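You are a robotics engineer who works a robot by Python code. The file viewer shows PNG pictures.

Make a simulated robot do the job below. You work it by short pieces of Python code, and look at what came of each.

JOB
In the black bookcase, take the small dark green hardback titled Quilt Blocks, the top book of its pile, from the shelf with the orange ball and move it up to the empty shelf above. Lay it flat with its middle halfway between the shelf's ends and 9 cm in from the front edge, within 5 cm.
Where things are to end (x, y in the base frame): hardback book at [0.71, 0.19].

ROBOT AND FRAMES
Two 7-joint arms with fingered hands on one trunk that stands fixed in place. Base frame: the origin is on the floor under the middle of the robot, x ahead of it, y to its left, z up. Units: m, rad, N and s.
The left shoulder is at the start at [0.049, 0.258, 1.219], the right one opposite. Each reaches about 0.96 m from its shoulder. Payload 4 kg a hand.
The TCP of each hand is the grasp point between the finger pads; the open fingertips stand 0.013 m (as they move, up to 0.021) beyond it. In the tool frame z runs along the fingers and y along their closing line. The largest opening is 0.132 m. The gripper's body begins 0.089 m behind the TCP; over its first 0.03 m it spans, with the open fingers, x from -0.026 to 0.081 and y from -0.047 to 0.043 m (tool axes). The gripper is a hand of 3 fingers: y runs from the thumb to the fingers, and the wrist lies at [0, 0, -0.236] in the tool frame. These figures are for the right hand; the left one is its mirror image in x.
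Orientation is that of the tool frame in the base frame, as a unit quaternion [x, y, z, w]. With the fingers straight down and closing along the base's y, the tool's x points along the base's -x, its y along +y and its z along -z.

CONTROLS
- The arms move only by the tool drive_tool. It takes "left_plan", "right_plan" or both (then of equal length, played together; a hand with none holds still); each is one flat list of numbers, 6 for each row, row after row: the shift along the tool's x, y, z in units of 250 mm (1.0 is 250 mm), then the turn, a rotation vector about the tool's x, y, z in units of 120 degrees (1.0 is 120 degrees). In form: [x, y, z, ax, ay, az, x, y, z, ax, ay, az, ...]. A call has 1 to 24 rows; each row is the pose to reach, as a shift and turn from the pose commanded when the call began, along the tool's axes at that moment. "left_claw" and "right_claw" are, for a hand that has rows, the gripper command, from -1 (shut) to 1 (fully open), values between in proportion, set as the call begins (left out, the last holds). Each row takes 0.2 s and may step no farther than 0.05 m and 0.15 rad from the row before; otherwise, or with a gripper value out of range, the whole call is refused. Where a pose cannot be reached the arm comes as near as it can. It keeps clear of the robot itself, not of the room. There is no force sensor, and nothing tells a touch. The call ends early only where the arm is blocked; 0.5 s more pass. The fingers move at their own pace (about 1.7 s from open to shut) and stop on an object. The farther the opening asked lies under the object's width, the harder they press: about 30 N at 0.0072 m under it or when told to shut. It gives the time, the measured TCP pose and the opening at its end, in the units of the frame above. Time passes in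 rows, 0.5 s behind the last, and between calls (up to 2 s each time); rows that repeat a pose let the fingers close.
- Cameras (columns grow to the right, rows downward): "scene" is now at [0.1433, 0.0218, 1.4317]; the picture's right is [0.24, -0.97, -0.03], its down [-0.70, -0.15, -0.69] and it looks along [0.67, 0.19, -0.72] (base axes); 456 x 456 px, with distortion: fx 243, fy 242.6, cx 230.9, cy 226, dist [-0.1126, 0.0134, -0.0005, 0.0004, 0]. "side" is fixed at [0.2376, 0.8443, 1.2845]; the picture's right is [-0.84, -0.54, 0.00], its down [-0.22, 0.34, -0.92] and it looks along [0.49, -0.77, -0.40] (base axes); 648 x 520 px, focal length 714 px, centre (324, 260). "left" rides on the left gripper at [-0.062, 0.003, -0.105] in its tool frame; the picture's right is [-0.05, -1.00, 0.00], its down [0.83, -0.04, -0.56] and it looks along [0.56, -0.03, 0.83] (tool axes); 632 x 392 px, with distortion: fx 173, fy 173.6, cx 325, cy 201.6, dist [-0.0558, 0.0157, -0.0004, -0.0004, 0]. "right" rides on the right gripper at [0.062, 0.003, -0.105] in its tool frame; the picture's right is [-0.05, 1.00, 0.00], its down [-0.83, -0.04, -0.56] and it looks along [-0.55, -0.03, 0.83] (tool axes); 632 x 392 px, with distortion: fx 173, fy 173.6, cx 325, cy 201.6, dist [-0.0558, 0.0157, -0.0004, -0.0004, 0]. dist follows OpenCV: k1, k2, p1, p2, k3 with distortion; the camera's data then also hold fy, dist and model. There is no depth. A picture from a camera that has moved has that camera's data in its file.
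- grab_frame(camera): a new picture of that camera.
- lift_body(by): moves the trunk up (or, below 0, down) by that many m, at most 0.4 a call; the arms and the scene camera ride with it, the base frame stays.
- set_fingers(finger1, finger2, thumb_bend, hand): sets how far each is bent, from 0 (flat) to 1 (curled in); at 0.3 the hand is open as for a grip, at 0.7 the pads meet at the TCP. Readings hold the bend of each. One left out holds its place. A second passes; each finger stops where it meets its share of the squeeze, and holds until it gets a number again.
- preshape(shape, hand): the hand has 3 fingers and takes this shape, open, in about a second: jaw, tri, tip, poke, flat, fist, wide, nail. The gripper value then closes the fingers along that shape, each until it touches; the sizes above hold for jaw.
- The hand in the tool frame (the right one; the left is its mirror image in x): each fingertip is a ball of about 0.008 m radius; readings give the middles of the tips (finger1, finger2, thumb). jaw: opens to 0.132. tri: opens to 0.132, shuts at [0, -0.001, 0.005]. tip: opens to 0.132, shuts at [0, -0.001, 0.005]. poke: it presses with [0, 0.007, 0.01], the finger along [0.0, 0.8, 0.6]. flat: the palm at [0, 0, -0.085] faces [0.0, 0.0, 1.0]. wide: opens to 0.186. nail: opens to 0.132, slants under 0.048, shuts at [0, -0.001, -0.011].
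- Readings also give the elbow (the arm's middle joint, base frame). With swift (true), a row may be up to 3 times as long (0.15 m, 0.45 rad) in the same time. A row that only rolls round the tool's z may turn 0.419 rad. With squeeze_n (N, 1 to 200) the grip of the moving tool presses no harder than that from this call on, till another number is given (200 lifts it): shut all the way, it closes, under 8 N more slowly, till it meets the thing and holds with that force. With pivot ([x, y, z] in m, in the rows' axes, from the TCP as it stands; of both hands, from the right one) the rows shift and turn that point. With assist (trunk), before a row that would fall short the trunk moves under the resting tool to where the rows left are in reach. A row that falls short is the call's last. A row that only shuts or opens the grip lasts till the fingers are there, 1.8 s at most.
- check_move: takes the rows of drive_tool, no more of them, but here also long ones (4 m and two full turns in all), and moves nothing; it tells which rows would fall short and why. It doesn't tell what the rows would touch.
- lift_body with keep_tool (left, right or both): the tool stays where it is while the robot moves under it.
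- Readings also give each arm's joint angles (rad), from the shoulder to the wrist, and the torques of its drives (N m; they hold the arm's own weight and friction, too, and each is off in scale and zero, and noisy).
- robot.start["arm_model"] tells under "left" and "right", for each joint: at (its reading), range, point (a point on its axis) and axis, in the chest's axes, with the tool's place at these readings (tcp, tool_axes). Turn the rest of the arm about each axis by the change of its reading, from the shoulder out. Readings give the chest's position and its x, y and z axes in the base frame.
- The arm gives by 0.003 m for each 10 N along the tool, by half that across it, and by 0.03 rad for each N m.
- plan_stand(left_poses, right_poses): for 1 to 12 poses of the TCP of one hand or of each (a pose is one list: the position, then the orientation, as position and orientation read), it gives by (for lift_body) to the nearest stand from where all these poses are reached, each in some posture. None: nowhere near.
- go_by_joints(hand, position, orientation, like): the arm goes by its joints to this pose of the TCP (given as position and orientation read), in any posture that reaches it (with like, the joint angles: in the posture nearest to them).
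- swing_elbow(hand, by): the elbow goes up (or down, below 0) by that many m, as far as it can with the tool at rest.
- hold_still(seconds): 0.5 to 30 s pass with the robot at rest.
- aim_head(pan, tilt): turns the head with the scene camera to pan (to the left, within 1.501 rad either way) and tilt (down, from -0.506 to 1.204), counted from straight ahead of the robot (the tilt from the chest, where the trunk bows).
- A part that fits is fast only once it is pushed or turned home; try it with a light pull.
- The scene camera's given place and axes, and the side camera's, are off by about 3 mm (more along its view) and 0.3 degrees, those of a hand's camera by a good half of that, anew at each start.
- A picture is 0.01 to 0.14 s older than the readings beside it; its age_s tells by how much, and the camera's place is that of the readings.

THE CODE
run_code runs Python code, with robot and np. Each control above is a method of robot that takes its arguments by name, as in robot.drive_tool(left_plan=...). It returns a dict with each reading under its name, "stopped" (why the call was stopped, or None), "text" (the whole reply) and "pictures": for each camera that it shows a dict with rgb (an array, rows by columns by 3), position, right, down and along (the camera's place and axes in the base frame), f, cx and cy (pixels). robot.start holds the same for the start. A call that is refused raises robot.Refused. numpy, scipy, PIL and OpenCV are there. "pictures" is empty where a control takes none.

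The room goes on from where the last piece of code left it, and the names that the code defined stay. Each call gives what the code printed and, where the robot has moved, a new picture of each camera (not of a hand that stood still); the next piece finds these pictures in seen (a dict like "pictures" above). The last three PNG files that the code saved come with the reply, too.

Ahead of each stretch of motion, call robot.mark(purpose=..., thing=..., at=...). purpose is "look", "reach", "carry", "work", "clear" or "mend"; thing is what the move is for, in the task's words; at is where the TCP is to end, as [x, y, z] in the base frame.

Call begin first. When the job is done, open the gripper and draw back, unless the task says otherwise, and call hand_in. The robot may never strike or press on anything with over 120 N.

Request:
begin()

```text
The code runs in /workdir/runs/start0.
time: 0.0
left_position: [0.5668, 0.2893, 1.159]
left_orientation: [0.0, 1.0, 0.0, 0.0]
left_finger_gap: 0.1319
left_shape: jaw
left_bend: [0.3, 0.3, 0.3]
left_fingertips: [[-0.0115, 0.0743, 0.0046], [0.0119, 0.074, 0.0053], [0.0, -0.0749, 0.0039]]
left_joint angles: [1.719, 0.86, -1.15, 1.426, -1.618, 2.012, -1.012]
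left_joint torques: [15.26, -0.46, 5.9, 0.09, 0.89, 0.18, -0.24]
left_elbow: [0.2941, 0.4977, 1.241]
right_position: [0.5771, -0.1392, 1.1564]
right_orientation: [0.001, 1.0, -0.001, 0.0]
right_finger_gap: 0.1318
right_shape: jaw
right_bend: [0.3, 0.3, 0.3]
right_fingertips: [[0.0124, 0.0739, 0.0053], [-0.0122, 0.0748, 0.0049], [-0.0006, -0.075, 0.0042]]
right_joint angles: [1.696, 0.552, -1.127, 1.71, 1.642, -2.012, -0.394]
right_joint torques: [16.68, 1.0, 10.28, -1.14, -0.6, -0.05, -0.11]
right_elbow: [0.3507, -0.4134, 1.2371]
trunk travel left (down, up): [-0.25, 0.212]
chest position: [0.0145, 0.0013, 1.2228]
chest axes: [[0.9928, -0.0003, -0.1202], [0.0002, 1.0, -0.0007], [0.1202, 0.0007, 0.9928]]
head pan, tilt: [0.246, 0.688]
at 0 s; pictures: scene, right, left, side
```

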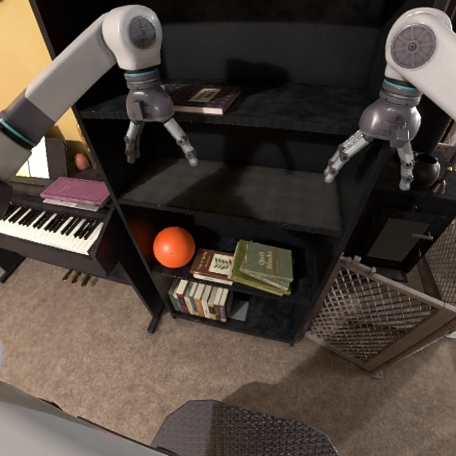

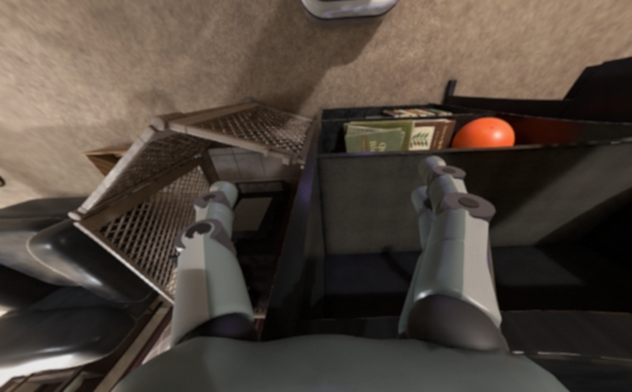

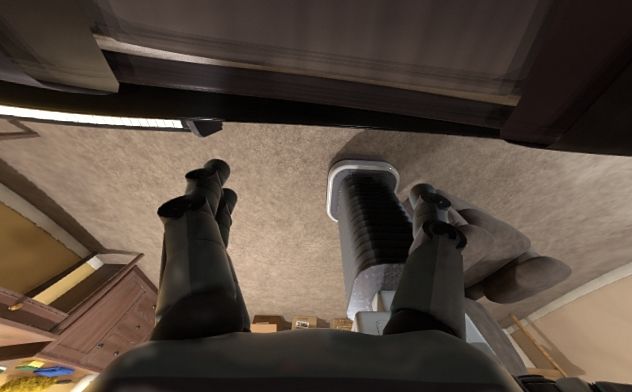

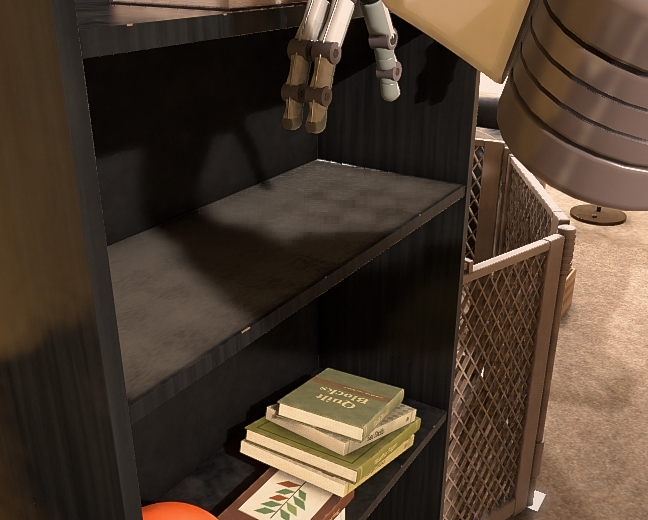

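```python
import cv2, json
from PIL import Image
S=robot.start
print(S.keys())
for k,v in S['pictures'].items():
    print(k,{a:(b if a!='rgb' else b.shape) for a,b in v.items()})
print(json.dumps(S['arm_model'],default=lambda o:np.asarray(o).tolist()))
def crop(p,box,s,name,gamma=1.0):
    im=p['rgb'] if isinstance(p,dict) else p
    x0,y0,x1,y1=box
    c=im[y0:y1,x0:x1]
    c=(255*(c/255.)**gamma).astype(np.uint8)
    c=cv2.resize(c,None,fx=s,fy=s,interpolation=cv2.INTER_CUBIC)
    Image.fromarray(c).save(name)
P0=S['pictures']
crop(P0['side'],(220,340,470,520),4,'a.png',0.7)
crop(P0['scene'],(140,200,340,340),5,'b.png',0.7)
crop(P0['scene'],(0,0,456,456),2,'c.png',0.55)
```

```text
dict_keys(['stopped', 'text', 'time', 'left_position', 'left_orientation', 'left_finger_gap', 'left_shape', 'left_bend', 'left_fingertips', 'left_joint angles', 'left_joint torques', 'left_elbow', 'right_position', 'right_orientation', 'right_finger_gap', 'right_shape', 'right_bend', 'right_fingertips', 'right_joint angles', 'right_joint torques', 'right_elbow', 'trunk travel left (down, up)', 'chest position', 'chest axes', 'head pan, tilt', 'pictures', 'arm_model'])
scene {'position': array([0.1433, 0.0218, 1.4317]), 'right': array([ 0.2418, -0.9699, -0.0286]), 'down': array([-0.7039, -0.155 , -0.6932]), 'along': array([ 0.6679,  0.1878, -0.7202]), 'f': 243.0, 'cx': 230.9, 'cy': 226.0, 'fy': 242.6, 'dist': array([-0.1126,  0.0134, -0.0005,  0.0004,  0.    ]), 'model': 'radial', 'age_s': 0.034, 'rgb': (456, 456, 3)}
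right {'position': array([ 0.5149, -0.1353,  1.2611]), 'right': array([ 5.460e-02,  9.985e-01, -7.000e-04]), 'down': array([ 0.8312, -0.045 ,  0.5542]), 'along': array([ 0.5533, -0.0309, -0.8324]), 'f': 173.0, 'cx': 325.0, 'cy': 201.6, 'fy': 173.6, 'dist': array([-0.0558,  0.0157, -0.0004, -0.0004,  0.    ]), 'model': 'radial', 'age_s': 0.021, 'rgb': (392, 632, 3)}
left {'position': array([0.6261, 0.2938, 1.2634]), 'right': array([ 0.0526, -0.9987,  0.0012]), 'down': array([-0.83  , -0.043 ,  0.5561]), 'along': array([-0.5553, -0.0302, -0.8311]), 'f': 173.0, 'cx': 325.0, 'cy': 201.6, 'fy': 173.6, 'dist': array([-0.0558,  0.0157, -0.0004, -0.0004,  0.    ]), 'model': 'radial', 'age_s': 0.033, 'rgb': (392, 632, 3)}
side {'position': array([0.2376, 0.8443, 1.2845]), 'right': array([-0.8418, -0.5399,  0.    ]), 'down': array([-0.2168,  0.338 , -0.9158]), 'along': array([ 0.4944, -0.7709, -0.4015]), 'f': 714.3, 'cx': 324.0, 'cy': 260.0, 'age_s': 0.07, 'rgb': (520, 648, 3)}
{"left": {"at": [1.71985, 0.85992, -1.1493, 1.42524, -1.61809, 2.01219, -1.01177], "range": [[-1.15192, 2.96706], [-0.40143, 2.56563], [-2.56563, 2.56563], [0.03491, 2.51327], [-2.86234, 2.86234], [-2.00713, 2.00713], [-3.00197, 3.00197]], "point": [[0.0345, 0.1838, 0.0006], [0.0345, 0.2573, 0.0006], [0.1002, 0.3345, 0.0108], [0.273, 0.4959, 0.0508], [0.3746, 0.4651, 0.1134], [0.5196, 0.2885, 0.2404], [0.5264, 0.2885, 0.1859]], "axis": [[0.0001, -1.0, -0.0007], [-0.153, -0.0007, 0.9882], [-0.6448, -0.7577, -0.1003], [0.4459, -0.2663, -0.8545], [-0.7077, 0.4796, -0.5188], [0.5263, 0.8478, 0.0658], [-0.1238, -0.0002, 0.9923]], "slides": [false, false, false, false, false, false, false], "tcp": [0.5488, 0.2885, 0.0059], "tool_axes": [[-0.9923, -0.0001, -0.1238], [-0.0001, 1.0, 0.0001], [0.1238, 0.0002, -0.9923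]]}, "right": {"at": [1.69559, 0.551, -1.12713, 1.70955, 1.64201, -2.01219, -0.39392], "range": [[-1.15192, 2.96706], [-0.40143, 2.56563], [-2.56563, 2.56563], [0.03491, 2.51327], [-2.86234, 2.86234], [-2.00713, 2.00713], [-3.00197, 3.00197]], "point": [[0.0345, -0.1855, 0.0003], [0.0345, -0.259, 0.0003], [0.1206, -0.3124, 0.0114], [0.3345, -0.4126, 0.0528], [0.3976, -0.3262, 0.114], [0.5313, -0.14, 0.2398], [0.5381, -0.1399, 0.1852]], "axis": [[0.0001, -1.0, -0.0007], [0.1289, 0.0007, -0.9917], [0.845, -0.5235, 0.1095], [-0.3392, -0.3663, 0.8664], [0.2926, 0.8343, 0.4673], [0.9159, -0.3849, 0.1137], [0.1234, 0.0005, -0.9924]], "slides": [false, false, false, false, false, false, false], "tcp": [0.5605, -0.1398, 0.0052], "tool_axes": [[-0.9924, 0.0013, -0.1234], [0.0012, 1.0, 0.0007], [0.1234, 0.0005, -0.9924]]}}
at 0 s; pictures: a.png, b.png, c.png
```

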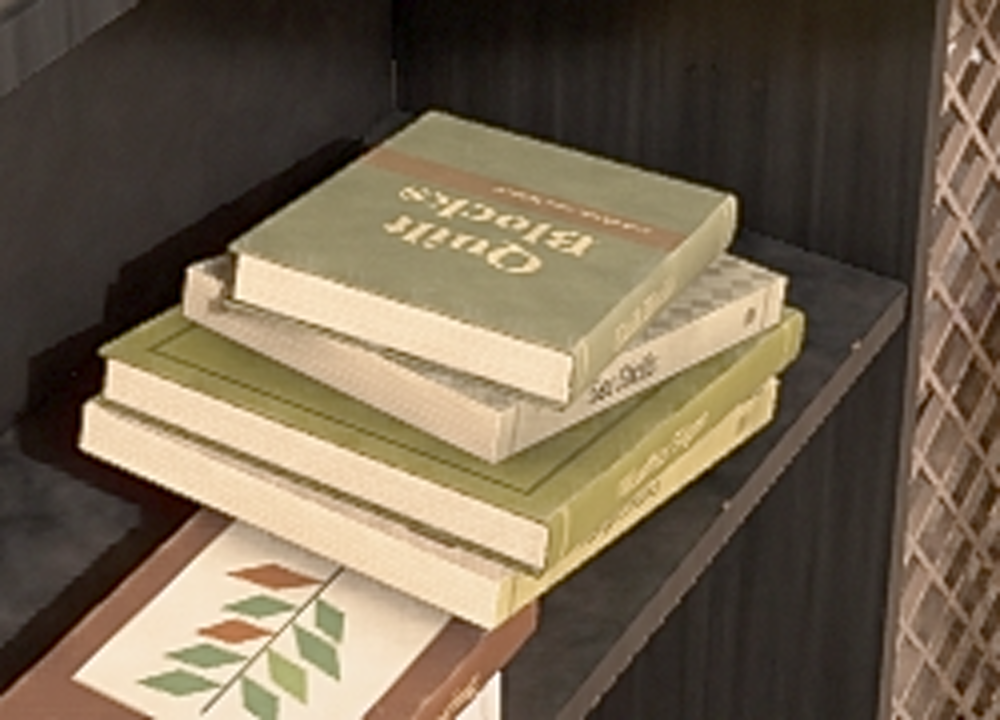

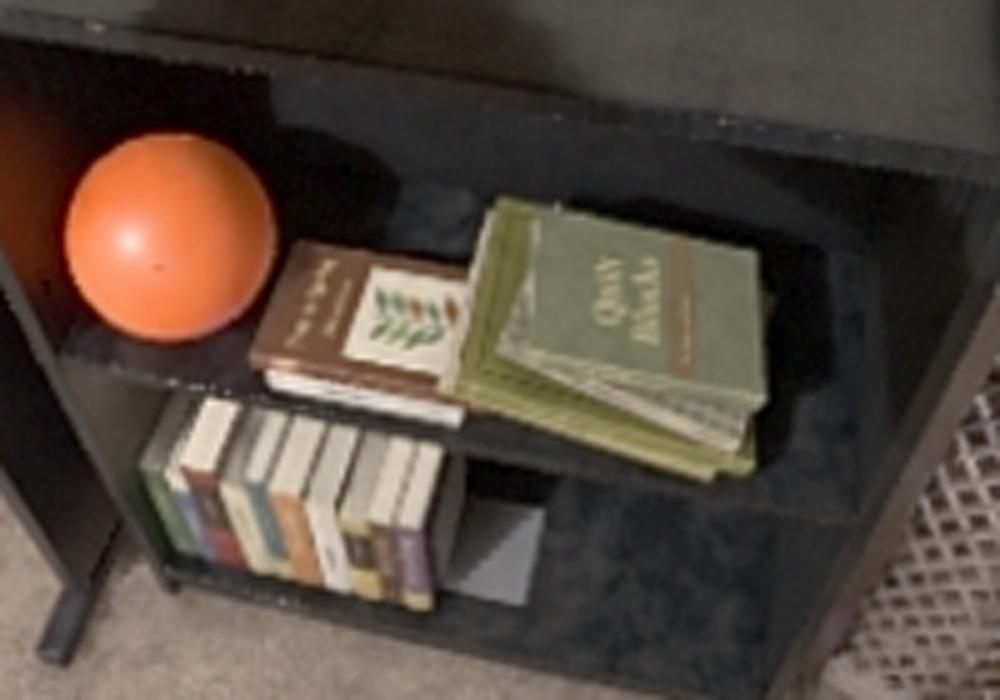

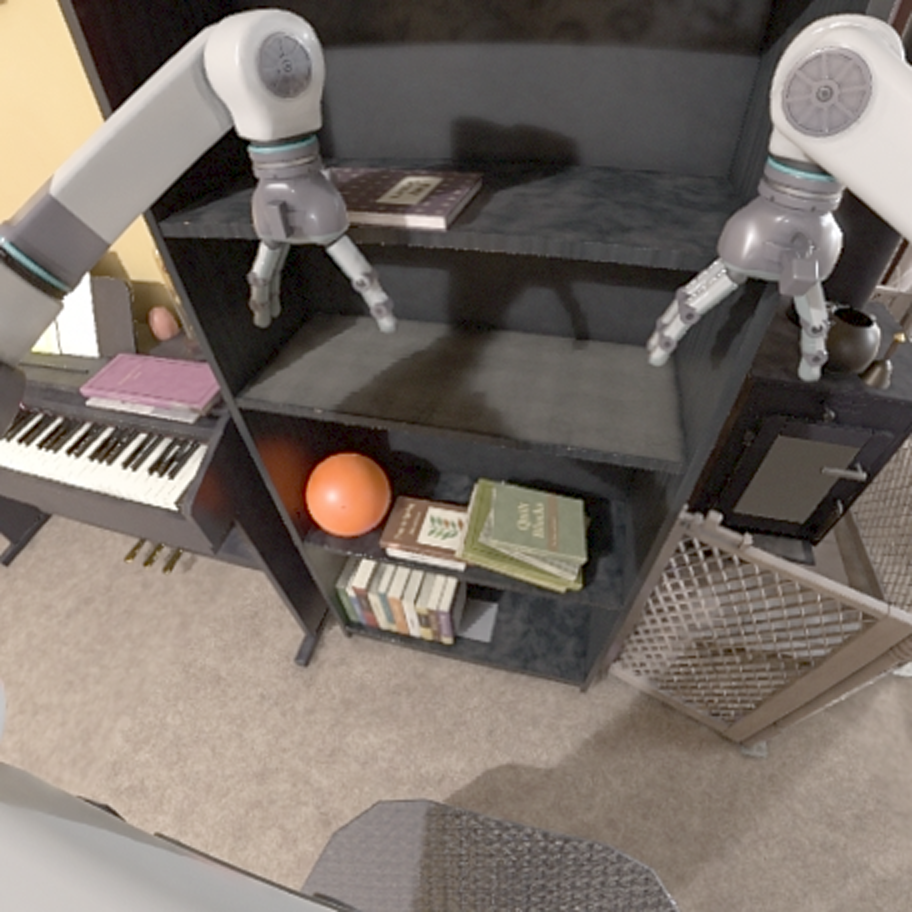

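```python
def Kof(p):
    return np.array([[p['f'],0,p['cx']],[0,p.get('fy',p['f']),p['cy']],[0,0,1.]]), np.array(p.get('dist',np.zeros(5)),float)
def Rof(p): return np.stack([p['right'],p['down'],p['along']],1)
def ray(p,uv):
    K,d=Kof(p)
    n=cv2.undistortPointsIter(np.array([[uv]],float),K,d,None,None,(3,100,1e-9))[0,0]
    v=Rof(p)@np.array([n[0],n[1],1.]); return np.array(p['position']),v/np.linalg.norm(v)
def proj(p,X):
    K,d=Kof(p); X=np.atleast_2d(X).astype(float)
    c=(X-p['position'])@Rof(p)
    return cv2.projectPoints(c,np.zeros(3),np.zeros(3),K,d)[0][:,0]
def tri(obs):
    A=np.zeros((3,3));b=np.zeros(3)
    rs=[ray(p,uv) for p,uv in obs]
    for o,v in rs:
        M=np.eye(3)-np.outer(v,v);A+=M;b+=M@o
    X=np.linalg.solve(A,b)
    return X,[round(float(np.linalg.norm(np.cross(X-o,v))),4) for o,v in rs]
def onz(p,uv,z):
    o,v=ray(p,uv); return o+v*(z-o[2])/v[2]
def un(uv,o,s): return ((uv[0]+.5)/s-.5+o[0],(uv[1]+.5)/s-.5+o[1])
np.set_printoptions(precision=4,suppress=True)
sa=lambda uv:un(uv,(220,340),4); sb=lambda uv:un(uv,(140,200),5); sc=lambda uv:un(uv,(0,0),2)
for n,a,b in [('A',(433,112),(757,251)),('B',(737,196),(765,398)),('C',(577,350),(530,346)),('D',(229,246),(541,212)),
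  ('2C',(505,410),(497,350)),('2B',(785,277),(742,445)),('3C',(548,517),(455,378)),('3D',(100,352),(497,199)),('3B',(802,312),(755,462)),('shelfR',(907,286),(862,520))]:
    print(n,*tri([(P0['side'],sa(a)),(P0['scene'],sb(b))]))
print('up shelf FR',*tri([(P0['side'],(464,185)),(P0['scene'],sc((683,461)))]))
print('up shelf BR',*tri([(P0['side'],(318,159)),(P0['scene'],sc((673,345)))]))
crop(P0['side'],(0,0,648,520),2,'a.png',0.55)
crop(P0['right'],(300,80,540,200),5,'b.png',0.7)
crop(P0['scene'],(60,60,400,260),4,'c.png',0.5)
```

```text
A [ 0.8065 -0.0485  0.6216] [0.0055, 0.0055]
B [ 0.6683 -0.0667  0.6171] [0.0043, 0.0043]
C [0.6436 0.1136 0.6643] [0.0054, 0.0054]
D [0.7793 0.1316 0.6644] [0.0013, 0.0013]
2C [0.6527 0.14   0.6467] [0.0001, 0.0001]
2B [ 0.6387 -0.0553  0.594 ] [0.0032, 0.0032]
3C [0.6227 0.1669 0.6359] [0.0041, 0.0041]
3D [0.8086 0.1757 0.6339] [0.0031, 0.0031]
3B [ 0.6376 -0.0687  0.5705] [0.0051, 0.0051]
shelfR [ 0.6275 -0.161   0.5309] [0.0042, 0.0042]
up shelf FR [ 0.624  -0.1462  0.9568] [0.0055, 0.0055]
up shelf BR [ 0.8908 -0.1468  0.9611] [0.0094, 0.0094]
at 0 s; pictures: a.png, b.png, c.png
```

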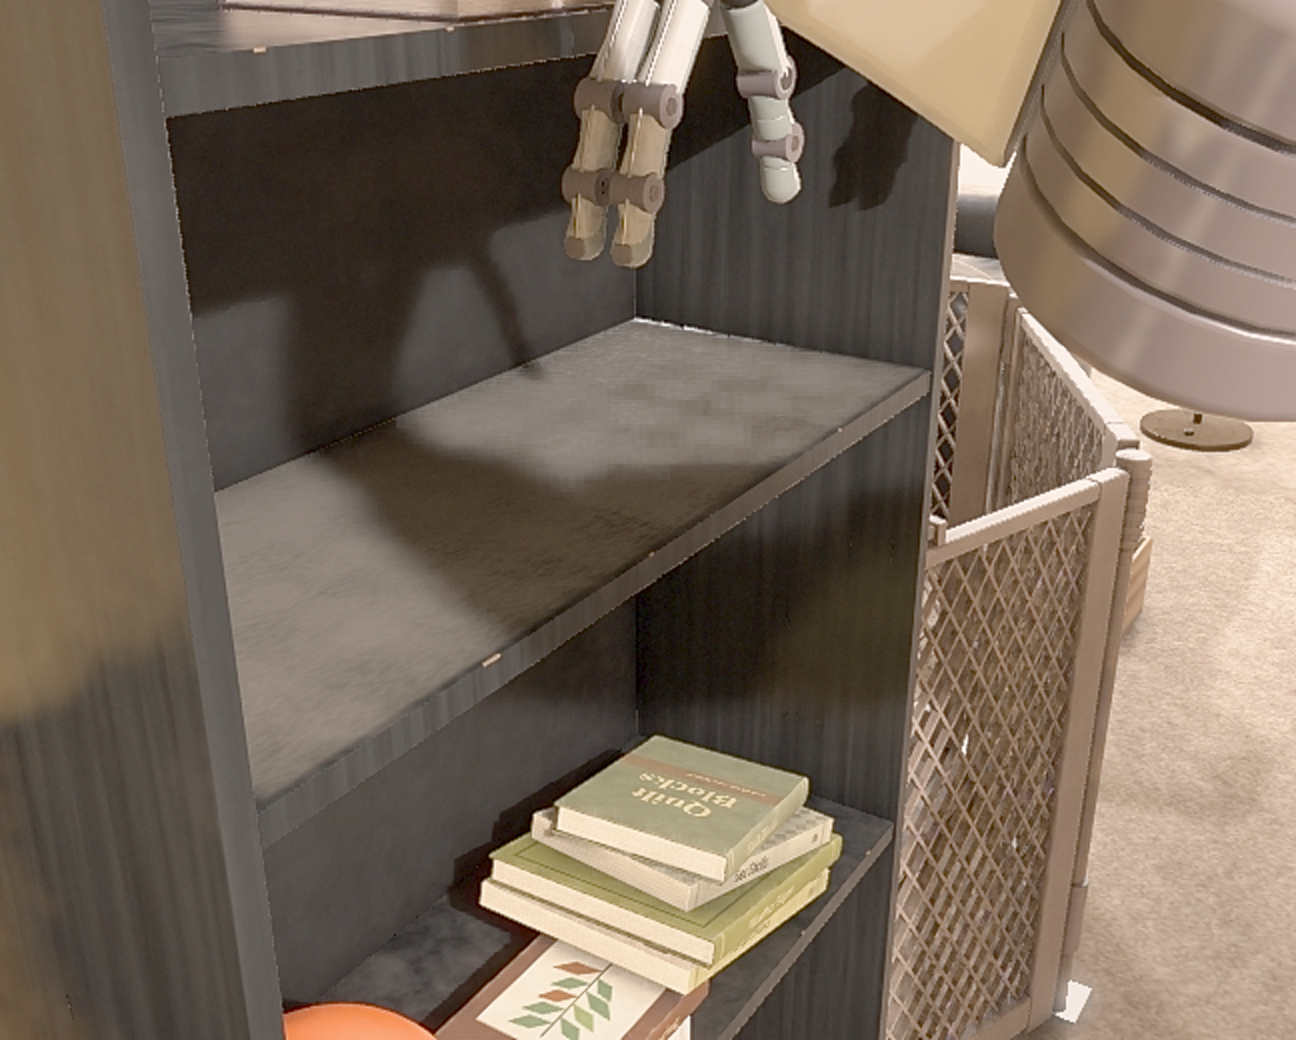

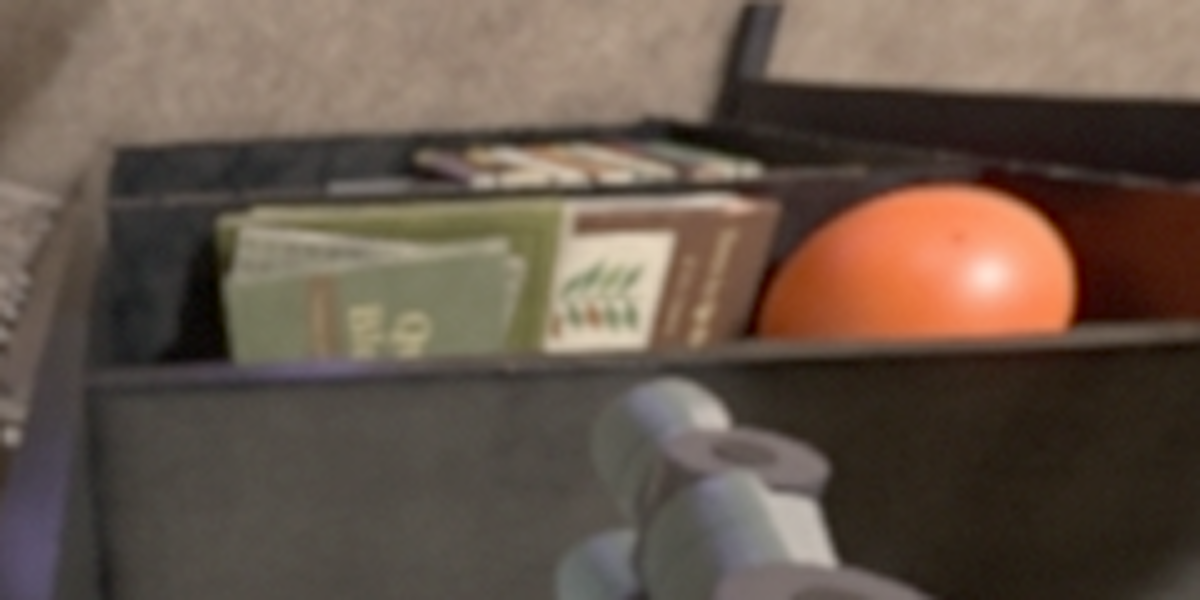

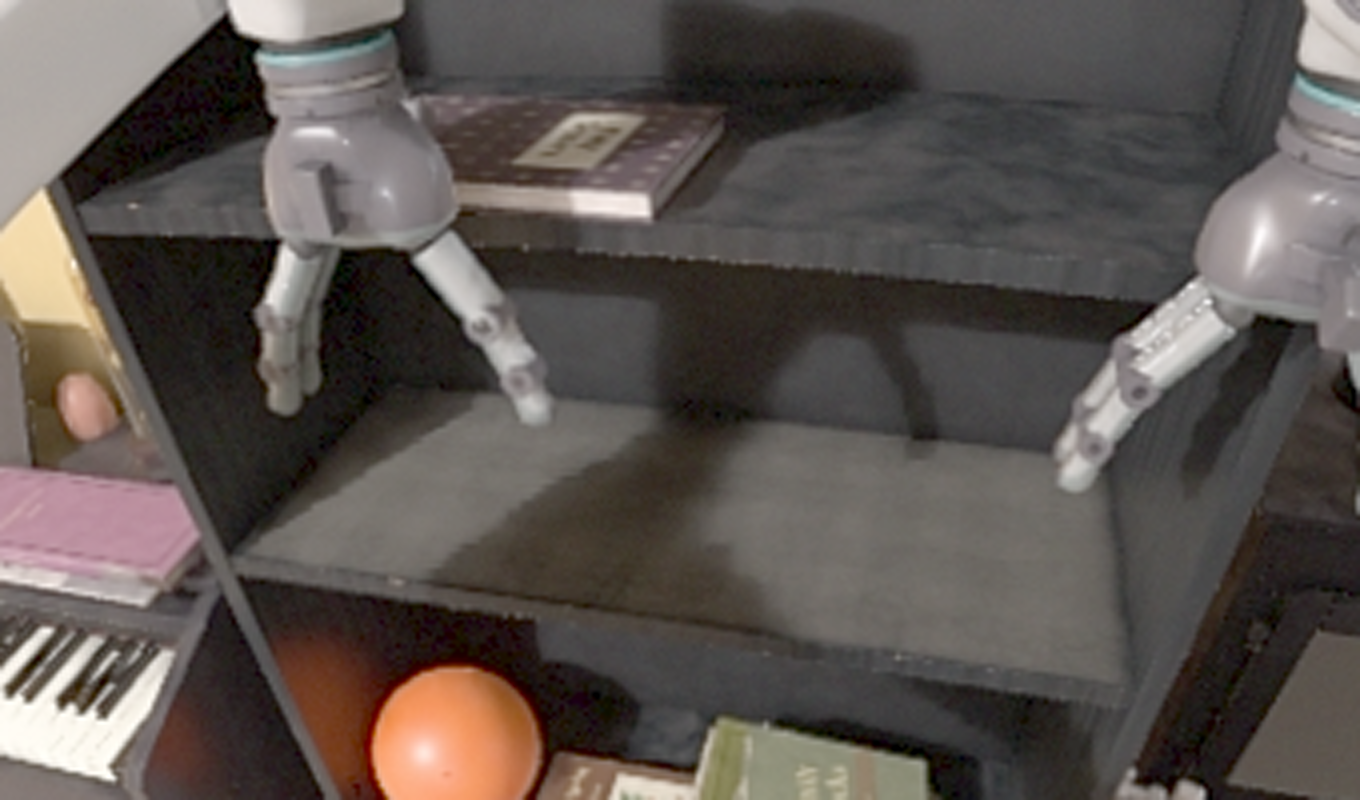

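```python
def avg(cam,n=6):
    ims=[];p=None
    for i in range(n):
        r=robot.grab_frame(camera=cam)
        p=r['pictures'][cam]; ims.append(p['rgb'].astype(float))
    q=dict(p); q['rgb']=np.mean(ims,0); return q
A0={c:avg(c) for c in ['scene','side','right','left']}
print({c:(A0[c]['position'],A0[c]['along']) for c in A0})
crop(A0['side'],(255,360,425,470),8,'a.png',0.8)
crop(A0['scene'],(220,230,310,305),12,'b.png',0.8)
crop(A0['scene'],(90,0,220,180),6,'c.png',0.7)
```

```text
{'scene': (array([0.1433, 0.0218, 1.4317]), array([ 0.6679,  0.1878, -0.7202])), 'side': (array([0.2376, 0.8443, 1.2845]), array([ 0.4944, -0.7709, -0.4015])), 'right': (array([ 0.5149, -0.1353,  1.2611]), array([ 0.5533, -0.0309, -0.8324])), 'left': (array([0.6261, 0.2938, 1.2634]), array([-0.5553, -0.0302, -0.8311]))}
at 0 s; pictures: a.png, b.png, c.png
```

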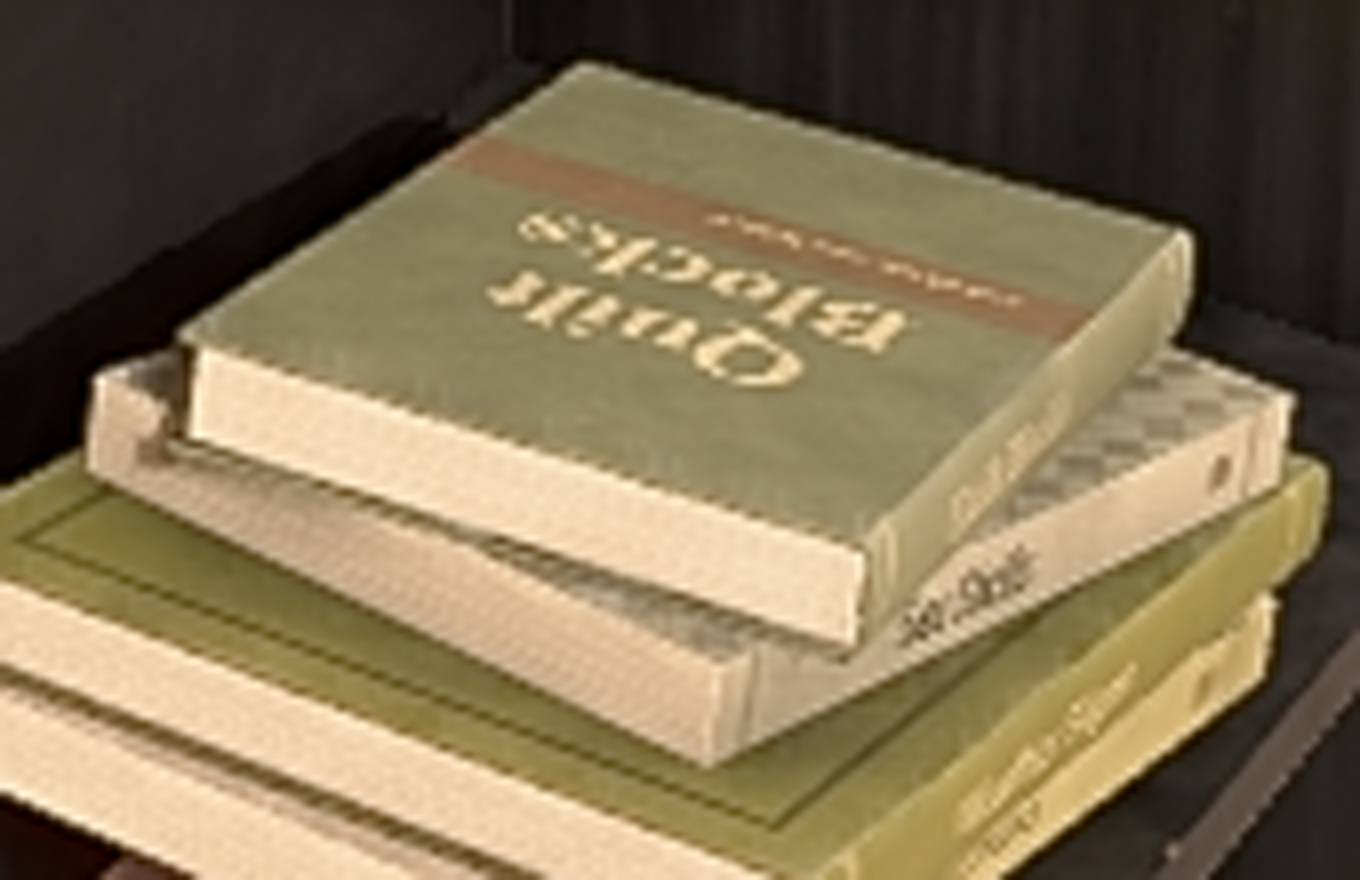

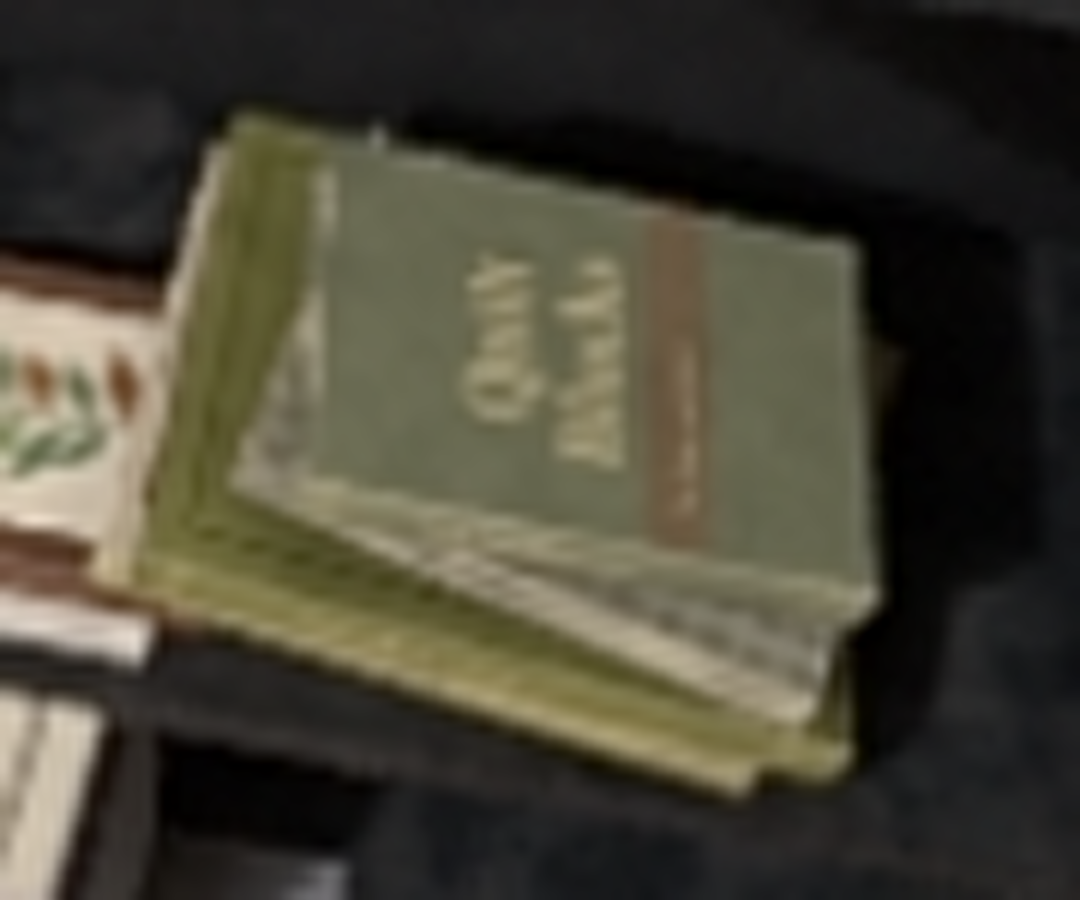

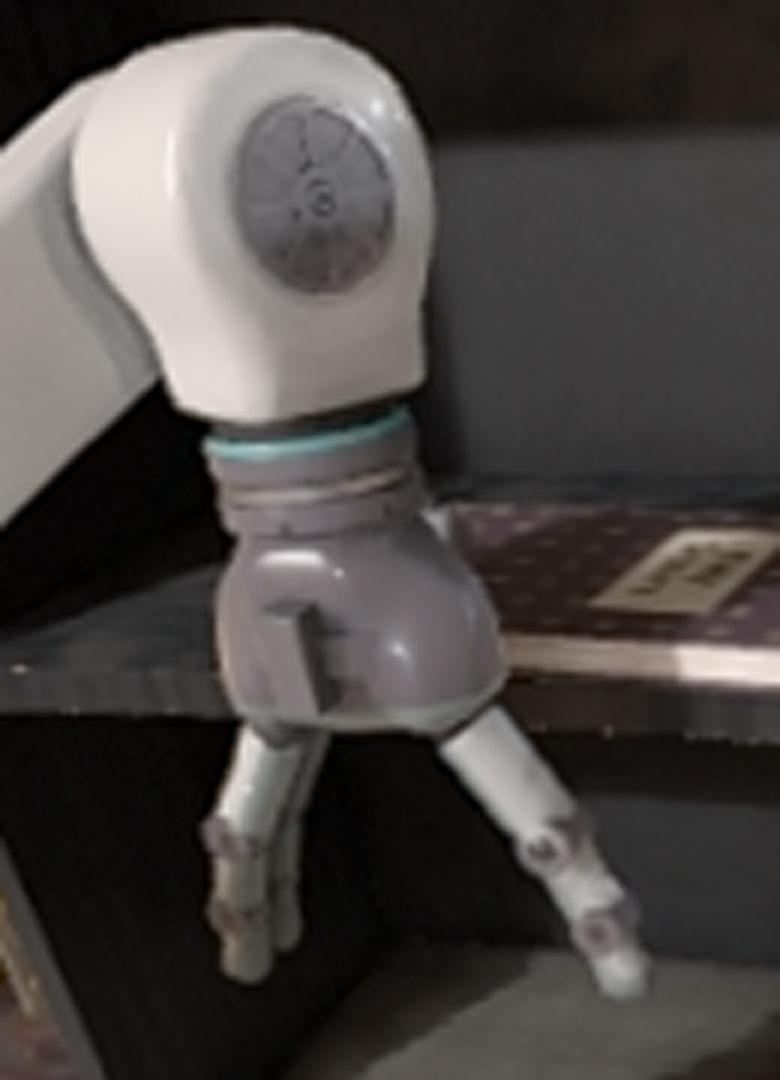

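```python
from scipy.spatial.transform import Rotation as Rot
def pose(r,h): return np.array(r[h+'_position']),Rot.from_quat(r[h+'_orientation']).as_matrix()
def tips(r,h):
    p,R=pose(r,h); return p+np.array(r[h+'_fingertips'])@R.T
def over(p,box,s,name,pts=[],lines=[],gamma=0.7,rad=None):
    x0,y0,x1,y1=box
    c=(255*(np.clip(p['rgb'][y0:y1,x0:x1],0,255)/255.)**gamma).astype(np.uint8)
    c=np.ascontiguousarray(cv2.resize(c,None,fx=s,fy=s,interpolation=cv2.INTER_CUBIC))
    T=lambda uv:tuple(np.clip(np.round((np.array(uv)-[x0,y0]+.5)*s-.5),-9999,9999).astype(int).tolist())
    for X in pts:
        uv=proj(p,X)[0]; cv2.circle(c,T(uv),2,(255,0,0),-1)
        if rad: cv2.circle(c,T(uv),int(rad*p['f']*s/((X-p['position'])@p['along'])),(255,0,0),1)
    for a,b in lines:
        U=proj(p,np.linspace(a,b,20))
        for i in range(19): cv2.line(c,T(U[i]),T(U[i+1]),(0,255,255),1)
    if name: Image.fromarray(c).save(name)
    return c
TL=tips(S,'left');TR=tips(S,'right')
over(A0['side'],(270,0,420,140),7,'a.png',TL,rad=.008)
c1=over(A0['scene'],(110,110,210,180),10,None,TL,rad=.008)
c2=over(A0['scene'],(315,125,415,195),10,None,TR,rad=.008)
Image.fromarray(np.vstack([c1,c2])).save('b.png')
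over(A0['right'],(160,130,520,350),3,'c.png',TR,rad=.008)
```

```text
at 0 s; pictures: a.png, b.png, c.png
```

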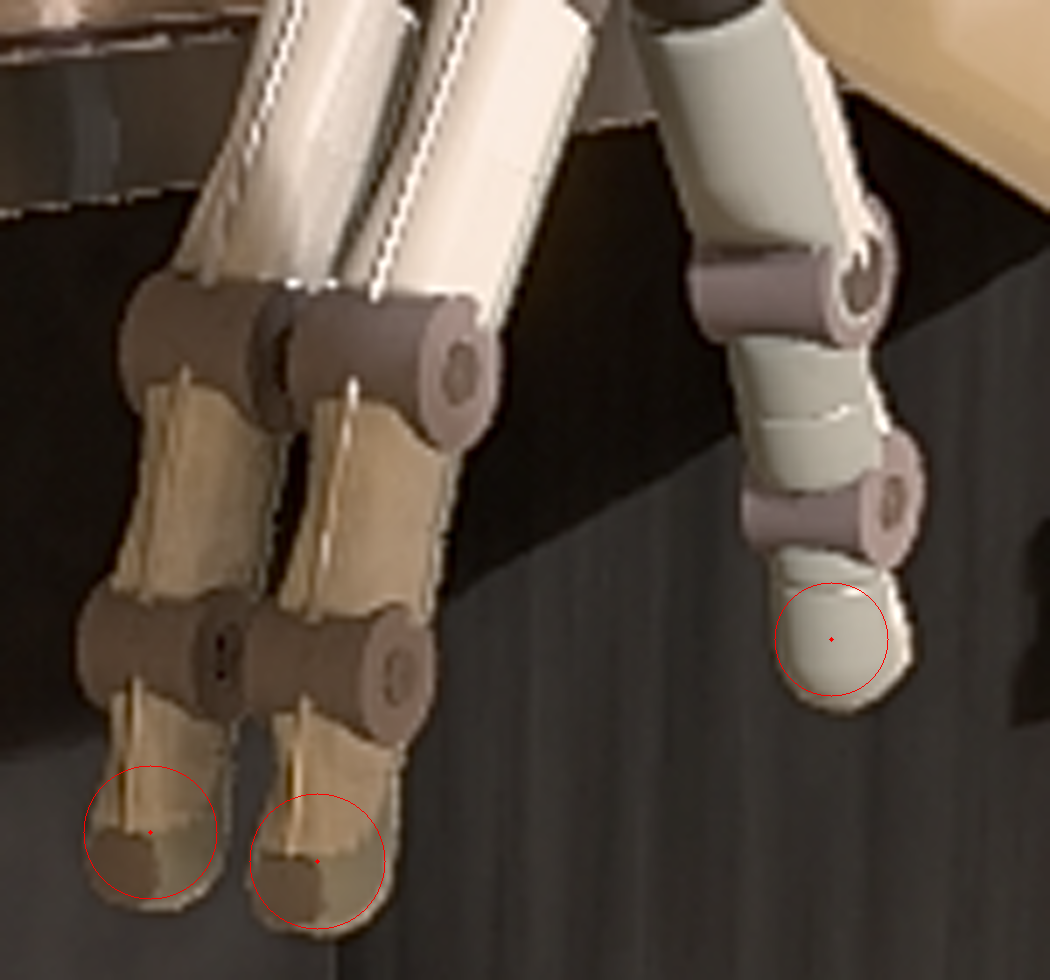

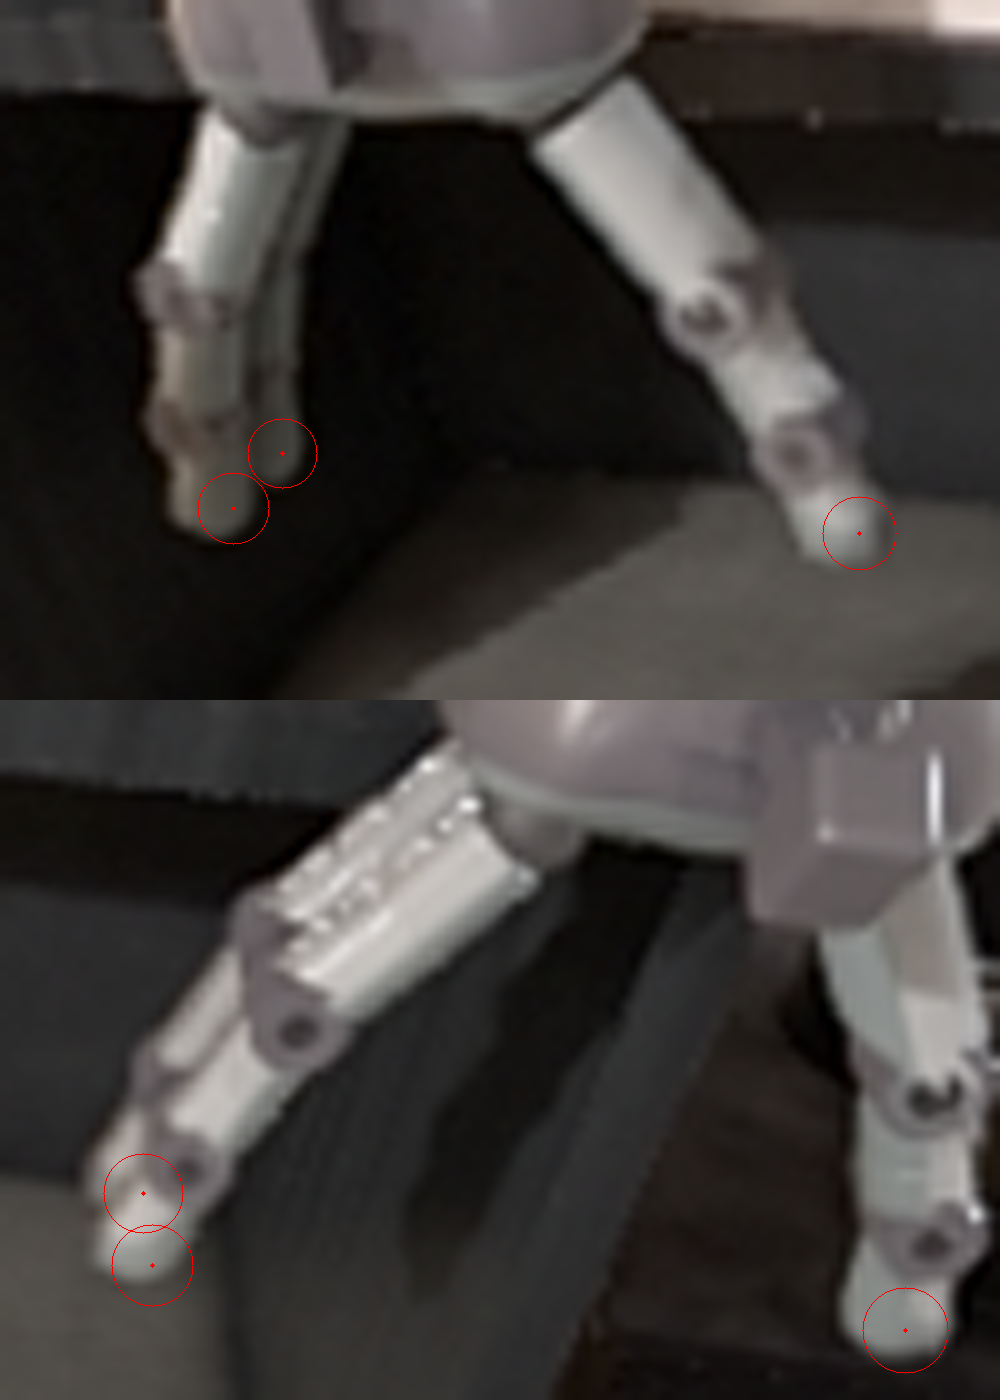

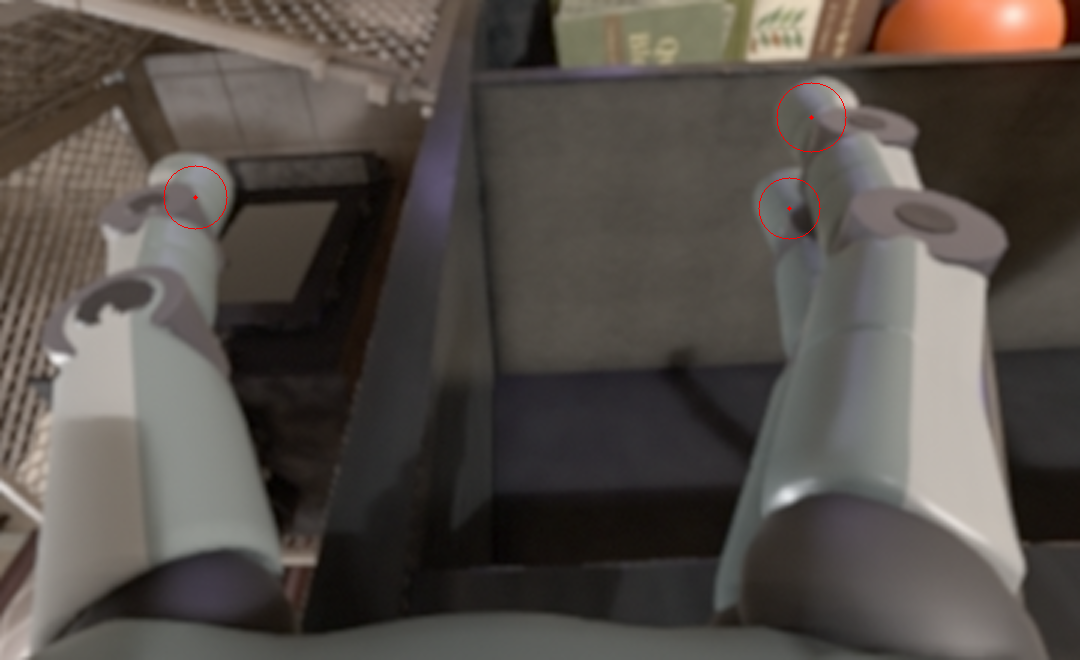

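```python
from scipy.optimize import least_squares
def adj(p,d):
    q=dict(p); R=Rot.from_rotvec(d[3:]).as_matrix()
    q['position']=p['position']+d[:3]
    for k in ['right','down','along']: q[k]=R@p[k]
    return q
s8=lambda uv:un(uv,(255,360),8); s12=lambda uv:un(uv,(220,230),12); s7=lambda uv:un(uv,(270,0),7)
sL=lambda uv:un(uv,(110,110),10); sR=lambda uv:un((uv[0],uv[1]-700),(315,125),10); sC=lambda uv:un(uv,(60,60),4)
r5=lambda uv:un(uv,(300,80),5)
def bookpts(b):
    c=b[:3];R=Rot.from_rotvec(b[3:6]).as_matrix();W,L,T=b[6:9]
    f=lambda i,j,k:c+R@np.array([i*W/2,j*L/2,k*T/2])
    return dict(A=f(1,-1,1),B=f(-1,-1,1),C=f(-1,1,1),D=f(1,1,1),a=f(1,-1,-1),b=f(-1,-1,-1),c=f(-1,1,-1),d=f(1,1,-1))
def res(x):
    sd=adj(A0['side'],x[:6]);sn=adj(A0['scene'],x[6:12]);rt=adj(A0['right'],x[12:18])
    r=list(x[:3]/.003)+list(x[3:6]/.004)+list(x[6:9]/.003)+list(x[9:12]/.004)+list(x[12:15]/.002)+list(x[15:18]/.003)
    def add(p,X,uv,s): r.extend((proj(p,X)[0]-uv)/s)
    for X,uv in zip(TL,[(157,840),(323,865),(841,645)]): add(sd,X,s7(uv),1.)
    for X,uv in zip(TL,[(266,446),(213,500),(840,524)]): add(sn,X,sL(uv),.6)
    add(sn,TR[2],sR((893,1312)),.6); add(sn,TR[0],sR((139,1243)),.6)
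    B=bookpts(x[18:27])
    for k,uv in dict(A=(582,60),B=(1188,232),C=(868,545),D=(176,332),c=(852,660),d=(163,445)).items(): add(sd,B[k],s8(uv),.5)
    for k,uv in dict(A=(858,240),B=(880,592),C=(318,478),D=(335,143)).items(): add(sn,B[k],s12(uv),.5)
    add(rt,B['B'],r5((228,283)),1.);add(rt,B['C'],r5((507,255)),1.)
    xf,xb,yr,yl,z1,z2,yaw=x[27:34]
    Rz=Rot.from_rotvec([0,0,yaw]).as_matrix();o=np.array([.62,.19,0])
    w=lambda *a:o+Rz@(np.array(a)-o)
    add(sd,w(xf,yr,z2),sc((927,369)),.7);add(sd,w(xb,yr,z2),sc((636,319)),.7);add(sd,w(xf,yr,z1),sa((907,286)),.7)
    add(sn,w(xf,yr,z2),sC((1131,686)),.7);add(sn,w(xb,yr,z2),sC((1106,455)),1.);add(sn,w(xf,yl,z2),sC((237,556)),.7);add(sn,w(xb,yl,z2),sC((388,386)),1.)
    add(rt,w(xf,yr,z2),r5((92,388)),1.);add(rt,w(xf,yr,z1),r5((108,208)),1.5);add(rt,w(xb,yr,z2),un((496,376),(160,130),3),1.)
    return np.array(r)
x0=np.r_[np.zeros(18),.724,.033,.63,.25,0,.13,.138,.188,.022,.62,.89,-.15,.53,.53,.957,0]
f=least_squares(res,x0);X=f.x
print(X[:18].reshape(3,6));print('book',X[18:27]);print('case',X[27:]);print(np.round(f.fun,1))
sdv=np.sqrt(np.diag(np.linalg.inv(f.jac.T@f.jac)));print(sdv[18:])
SD=adj(A0['side'],X[:6]);SN=adj(A0['scene'],X[6:12])
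print(bookpts(X[18:27]));print(Rot.from_rotvec(X[21:24]).as_matrix())
def onx(p,uv,x):
    o,v=ray(p,uv); return o+v*(x-o[0])/v[0]
xf=X[27]
print('upper shelf underside',onx(SD,sc((168,118)),xf),onx(SD,sc((570,57)),xf),onx(SN,sC((700,260)),xf),onx(SN,sC((1100,299)),xf))
print('upper shelf top',onx(SD,sc((260,49)),xf),onx(SN,sC((700,226)),xf))
print('mid shelf top',onx(SD,sc((490,657)),xf),'under',onx(SD,sc((490,686)),xf),onx(SD,sc((927,393)),xf))
pL,RL=pose(S,'left')
tl=lambda X:RL.T@(X-pL)
print('finger PIP,DIP',tl(onx(SD,s7((460,372)),.5549-.011)),tl(onx(SD,s7((398,675)),.5549-.011)))
print('thumb PIP,DIP',tl(onx(SD,s7((860,283)),.5668-.011)),tl(onx(SD,s7((893,503)),.5668-.011)),tl(onx(SN,sL((703,318)),.5668-.011)),tl(onx(SN,sL((795,455)),.5668-.011)))
wr=pL+RL@[0,0,-.236]
for uv in [(280,27),(433,200),(75,160),(380,65),(140,60)]:
    o,v=ray(SN,un(uv,(90,0),6));print(uv,np.linalg.norm(np.cross(wr-o,v)))
```

```text
[[-0.     -0.0003 -0.0013 -0.0015 -0.0038  0.0013]
 [ 0.0002 -0.0019 -0.0013  0.002   0.0039 -0.0049]
 [ 0.0017  0.0004  0.0002 -0.     -0.001   0.001 ]]
book [ 0.7273  0.0318  0.6277  0.2428 -0.0158  0.1386  0.1394  0.1884  0.0224]
case [ 0.6264  0.8948 -0.1536  0.5235  0.5364  0.9533 -0.0024]
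[-0.  -0.1 -0.4 -0.4 -1.   0.3  0.1 -0.6 -0.4  0.5  1.  -1.2  0.8  0.2
  0.1 -0.  -0.3  0.3  0.1 -0.2  0.2  0.4 -0.4  0.2 -0.2 -0.1  0.4  0.1
  0.3 -0.4  0.  -0.7 -0.2  0.5 -0.4  0.3  0.3 -0.4 -0.1 -0.1  0.4  0.2
 -0.4  0.1  0.2 -0.2 -0.2  0.6 -0.   0.1 -0.8  0.8  0.7 -1.4 -0.2  0.8
 -0.3 -0.9  0.9  0.  -0.4 -0.4 -0.5 -0.   0.   0.5  0.3  1.7  0.3 -0.1
 -0.5 -0.5  0.1  1.   0.4 -0.   0.4 -0.3]
[0.0018 0.0014 0.0025 0.0074 0.0061 0.0056 0.0009 0.0021 0.0008 0.0022
 0.0033 0.0017 0.0037 0.0035 0.0019 0.0046]
{'A': array([ 0.8094, -0.052 ,  0.6184]), 'B': array([ 0.6714, -0.0708,  0.6139]), 'C': array([0.6453, 0.1103, 0.6588]), 'D': array([0.7833, 0.1291, 0.6633]), 'a': array([ 0.8094, -0.0466,  0.5966]), 'b': array([ 0.6714, -0.0654,  0.5921]), 'c': array([0.6452, 0.1157, 0.6371]), 'd': array([0.7833, 0.1345, 0.6416])}
[[ 0.9903 -0.1387  0.0011]
 [ 0.1348  0.9612 -0.2407]
 [ 0.0323  0.2385  0.9706]]
upper shelf underside [0.6264 0.5275 1.2187] [0.6264 0.3042 1.2192] [0.6264 0.1367 1.2173] [ 0.6264 -0.0655  1.216 ]
upper shelf top [0.6264 0.4851 1.2367] [0.6264 0.1363 1.2355]
mid shelf top [0.6264 0.3808 0.9516] under [0.6264 0.382  0.9363] [ 0.6264 -0.1571  0.9329]
finger PIP,DIP [ 0.0229  0.0623 -0.0499] [ 0.0229  0.0753 -0.0182]
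thumb PIP,DIP [ 0.011  -0.0566 -0.0475] [ 0.011  -0.0685 -0.0175] [ 0.011  -0.0566 -0.0478] [ 0.011  -0.0718 -0.0182]
(280, 27) 0.04148583229564334
(433, 200) 0.04692268379490252
(75, 160) 0.04718125928151897
(380, 65) 0.04734681881973374
(140, 60) 0.04197831806658008
at 0 s; pictures: none, as the robot has not moved
```

```python
bc=X[18:21].copy();BR=Rot.from_rotvec(X[21:24]).as_matrix();BW,BL,BT=X[24:27]
inb=lambda P:BR.T@(P-bc)
def onplane(p,uv,P,n):
    o,v=ray(p,uv); return o+v*((P-o)@n)/(v@n)
n=BR[:,2]
for k,uv in dict(C2=(722,665),B2=(1297,398),D2=(92,377)).items(): print(k,inb(onplane(SD,s8(uv),bc-n*BT/2,n)))
for k,uv in dict(C2=(232,482),B2=(812,700)).items(): print(k,inb(onplane(SN,s12(uv),bc-n*BT/2,n)))
for k,a,b in [('3C',(548,517),(455,378)),('3D',(100,352),(497,199)),('3B',(802,312),(755,462))]:
    P,e=tri([(SD,sa(a)),(SN,sb(b))]);print(k,P,inb(P),e)
RT=adj(A0['right'],X[12:18])
print('ball',tri([(SN,(173.8,247)),(RT,(484,139))]))
print('gate near corner',tri([(SD,(466,266)),(SN,(341,258))]))
print('gate far post',tri([(SD,(565,228)),(RT,(158,122))]), tri([(SD,(565,228)),(SN,(452,305))]))
print('piano foot',onz(SN,(151,331),0),'key end z=.72',onz(SN,(88,255),.72),onz(SN,(108,275),.62), 'pink book z .8',onz(SN,(100,205),.8))
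def grasp_pose(bc,BR,phi,off,dz):
    ex,ey,n=BR.T
    z=-(np.cos(phi)*n+np.sin(phi)*ey); y=ex; x=np.cross(y,z)
    R=np.stack([x,y,z],1); return bc+off*ey+dz*n-0.003*z,R
PHI=np.radians(33);OFF=.02;DZ=.002
pg,Rg=grasp_pose(bc,BR,PHI,OFF,DZ)
BRd=Rot.from_rotvec([0,0,np.pi/2]).as_matrix();bcd=np.array([.72,.187,.953+BT/2])
pd_,Rd=grasp_pose(bcd,BRd,PHI,OFF,DZ)
q=lambda R:Rot.from_matrix(R).as_quat()
print(pg,pg-.236*Rg[:,2],pd_,pd_-.236*Rd[:,2])
print(robot.plan_stand(left_poses=[list(pg)+list(q(Rg))])['text'])
print(robot.plan_stand(left_poses=[list(pd_)+list(q(Rd))])['text'])
def rows(p0,R0,poses):
    out=[]
    for p,R in poses: out+=list(R0.T@(p-p0)/.25)+list(Rot.from_matrix(R0.T@R).as_rotvec()/np.radians(120))
    return [float(v) for v in out]
print(robot.check_move(left_plan=rows(pL,RL,[(pL+[-.12,0,0],RL),(np.array([.5,.1,.95]),Rg),(pg,Rg)])))
```

```text
C2 [-0.0515  0.1107 -0.0112]
B2 [-0.1016 -0.0782 -0.0112]
D2 [ 0.095   0.0761 -0.0112]
C2 [-0.0613  0.1159 -0.0112]
B2 [-0.1001 -0.0786 -0.0112]
3C [0.6242 0.1644 0.6336] [-0.0841  0.1431 -0.0263] [0.0007, 0.0007]
3D [0.8111 0.1726 0.6308] [ 0.102   0.1244 -0.0308] [0.0008, 0.0008]
3B [ 0.6386 -0.0716  0.5681] [-0.1037 -0.1013 -0.0331] [0.0006, 0.0006]
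ball (array([0.6903, 0.421 , 0.6529]), [0.0032, 0.0032])
gate near corner (array([ 0.6348, -0.1904,  0.8108]), [0.0126, 0.0126])
gate far post (array([ 0.5682, -0.6106,  0.7462]), [0.0039, 0.0039]) (array([ 0.5605, -0.5424,  0.773 ]), [0.0048, 0.0048])
piano foot [0.5185 0.6494 0.    ] key end z=.72 [0.5322 0.7073 0.72  ] [0.5185 0.6521 0.62  ] pink book z .8 [0.7289 0.7469 0.8   ]
[0.7243 0.0515 0.6373] [0.7067 0.1274 0.86  ] [0.6984 0.187  0.9687] [0.5698 0.187  1.1667]
by: -0.2
by: 0.0
{'stopped': None, 'text': 'left hand would fall short: row 3 (row 3: joint 7 at its end (1 is at the shoulder); short by 0.046 m and 0.0 rad; the last pose is in reach with the trunk moved by -0.1 m; with assist the robot looks for a place from which the rows are in reach)\nleft fingertips at the last pose, as now bent (base frame): [[0.796, 0.048, 0.64], [0.794, 0.071, 0.632], [0.647, 0.04, 0.633]]', 'left hand would fall short': 'row 3 (row 3: joint 7 at its end (1 is at the shoulder); short by 0.046 m and 0.0 rad; the last pose is in reach with the trunk moved by -0.1 m; with assist the robot looks for a place from which the rows are in reach)', 'left fingertips at the last pose, as now bent (base frame)': [[0.796, 0.048, 0.64], [0.794, 0.071, 0.632], [0.647, 0.04, 0.633]], 'pictures': {}}
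at 0 s; pictures: scene, side
```

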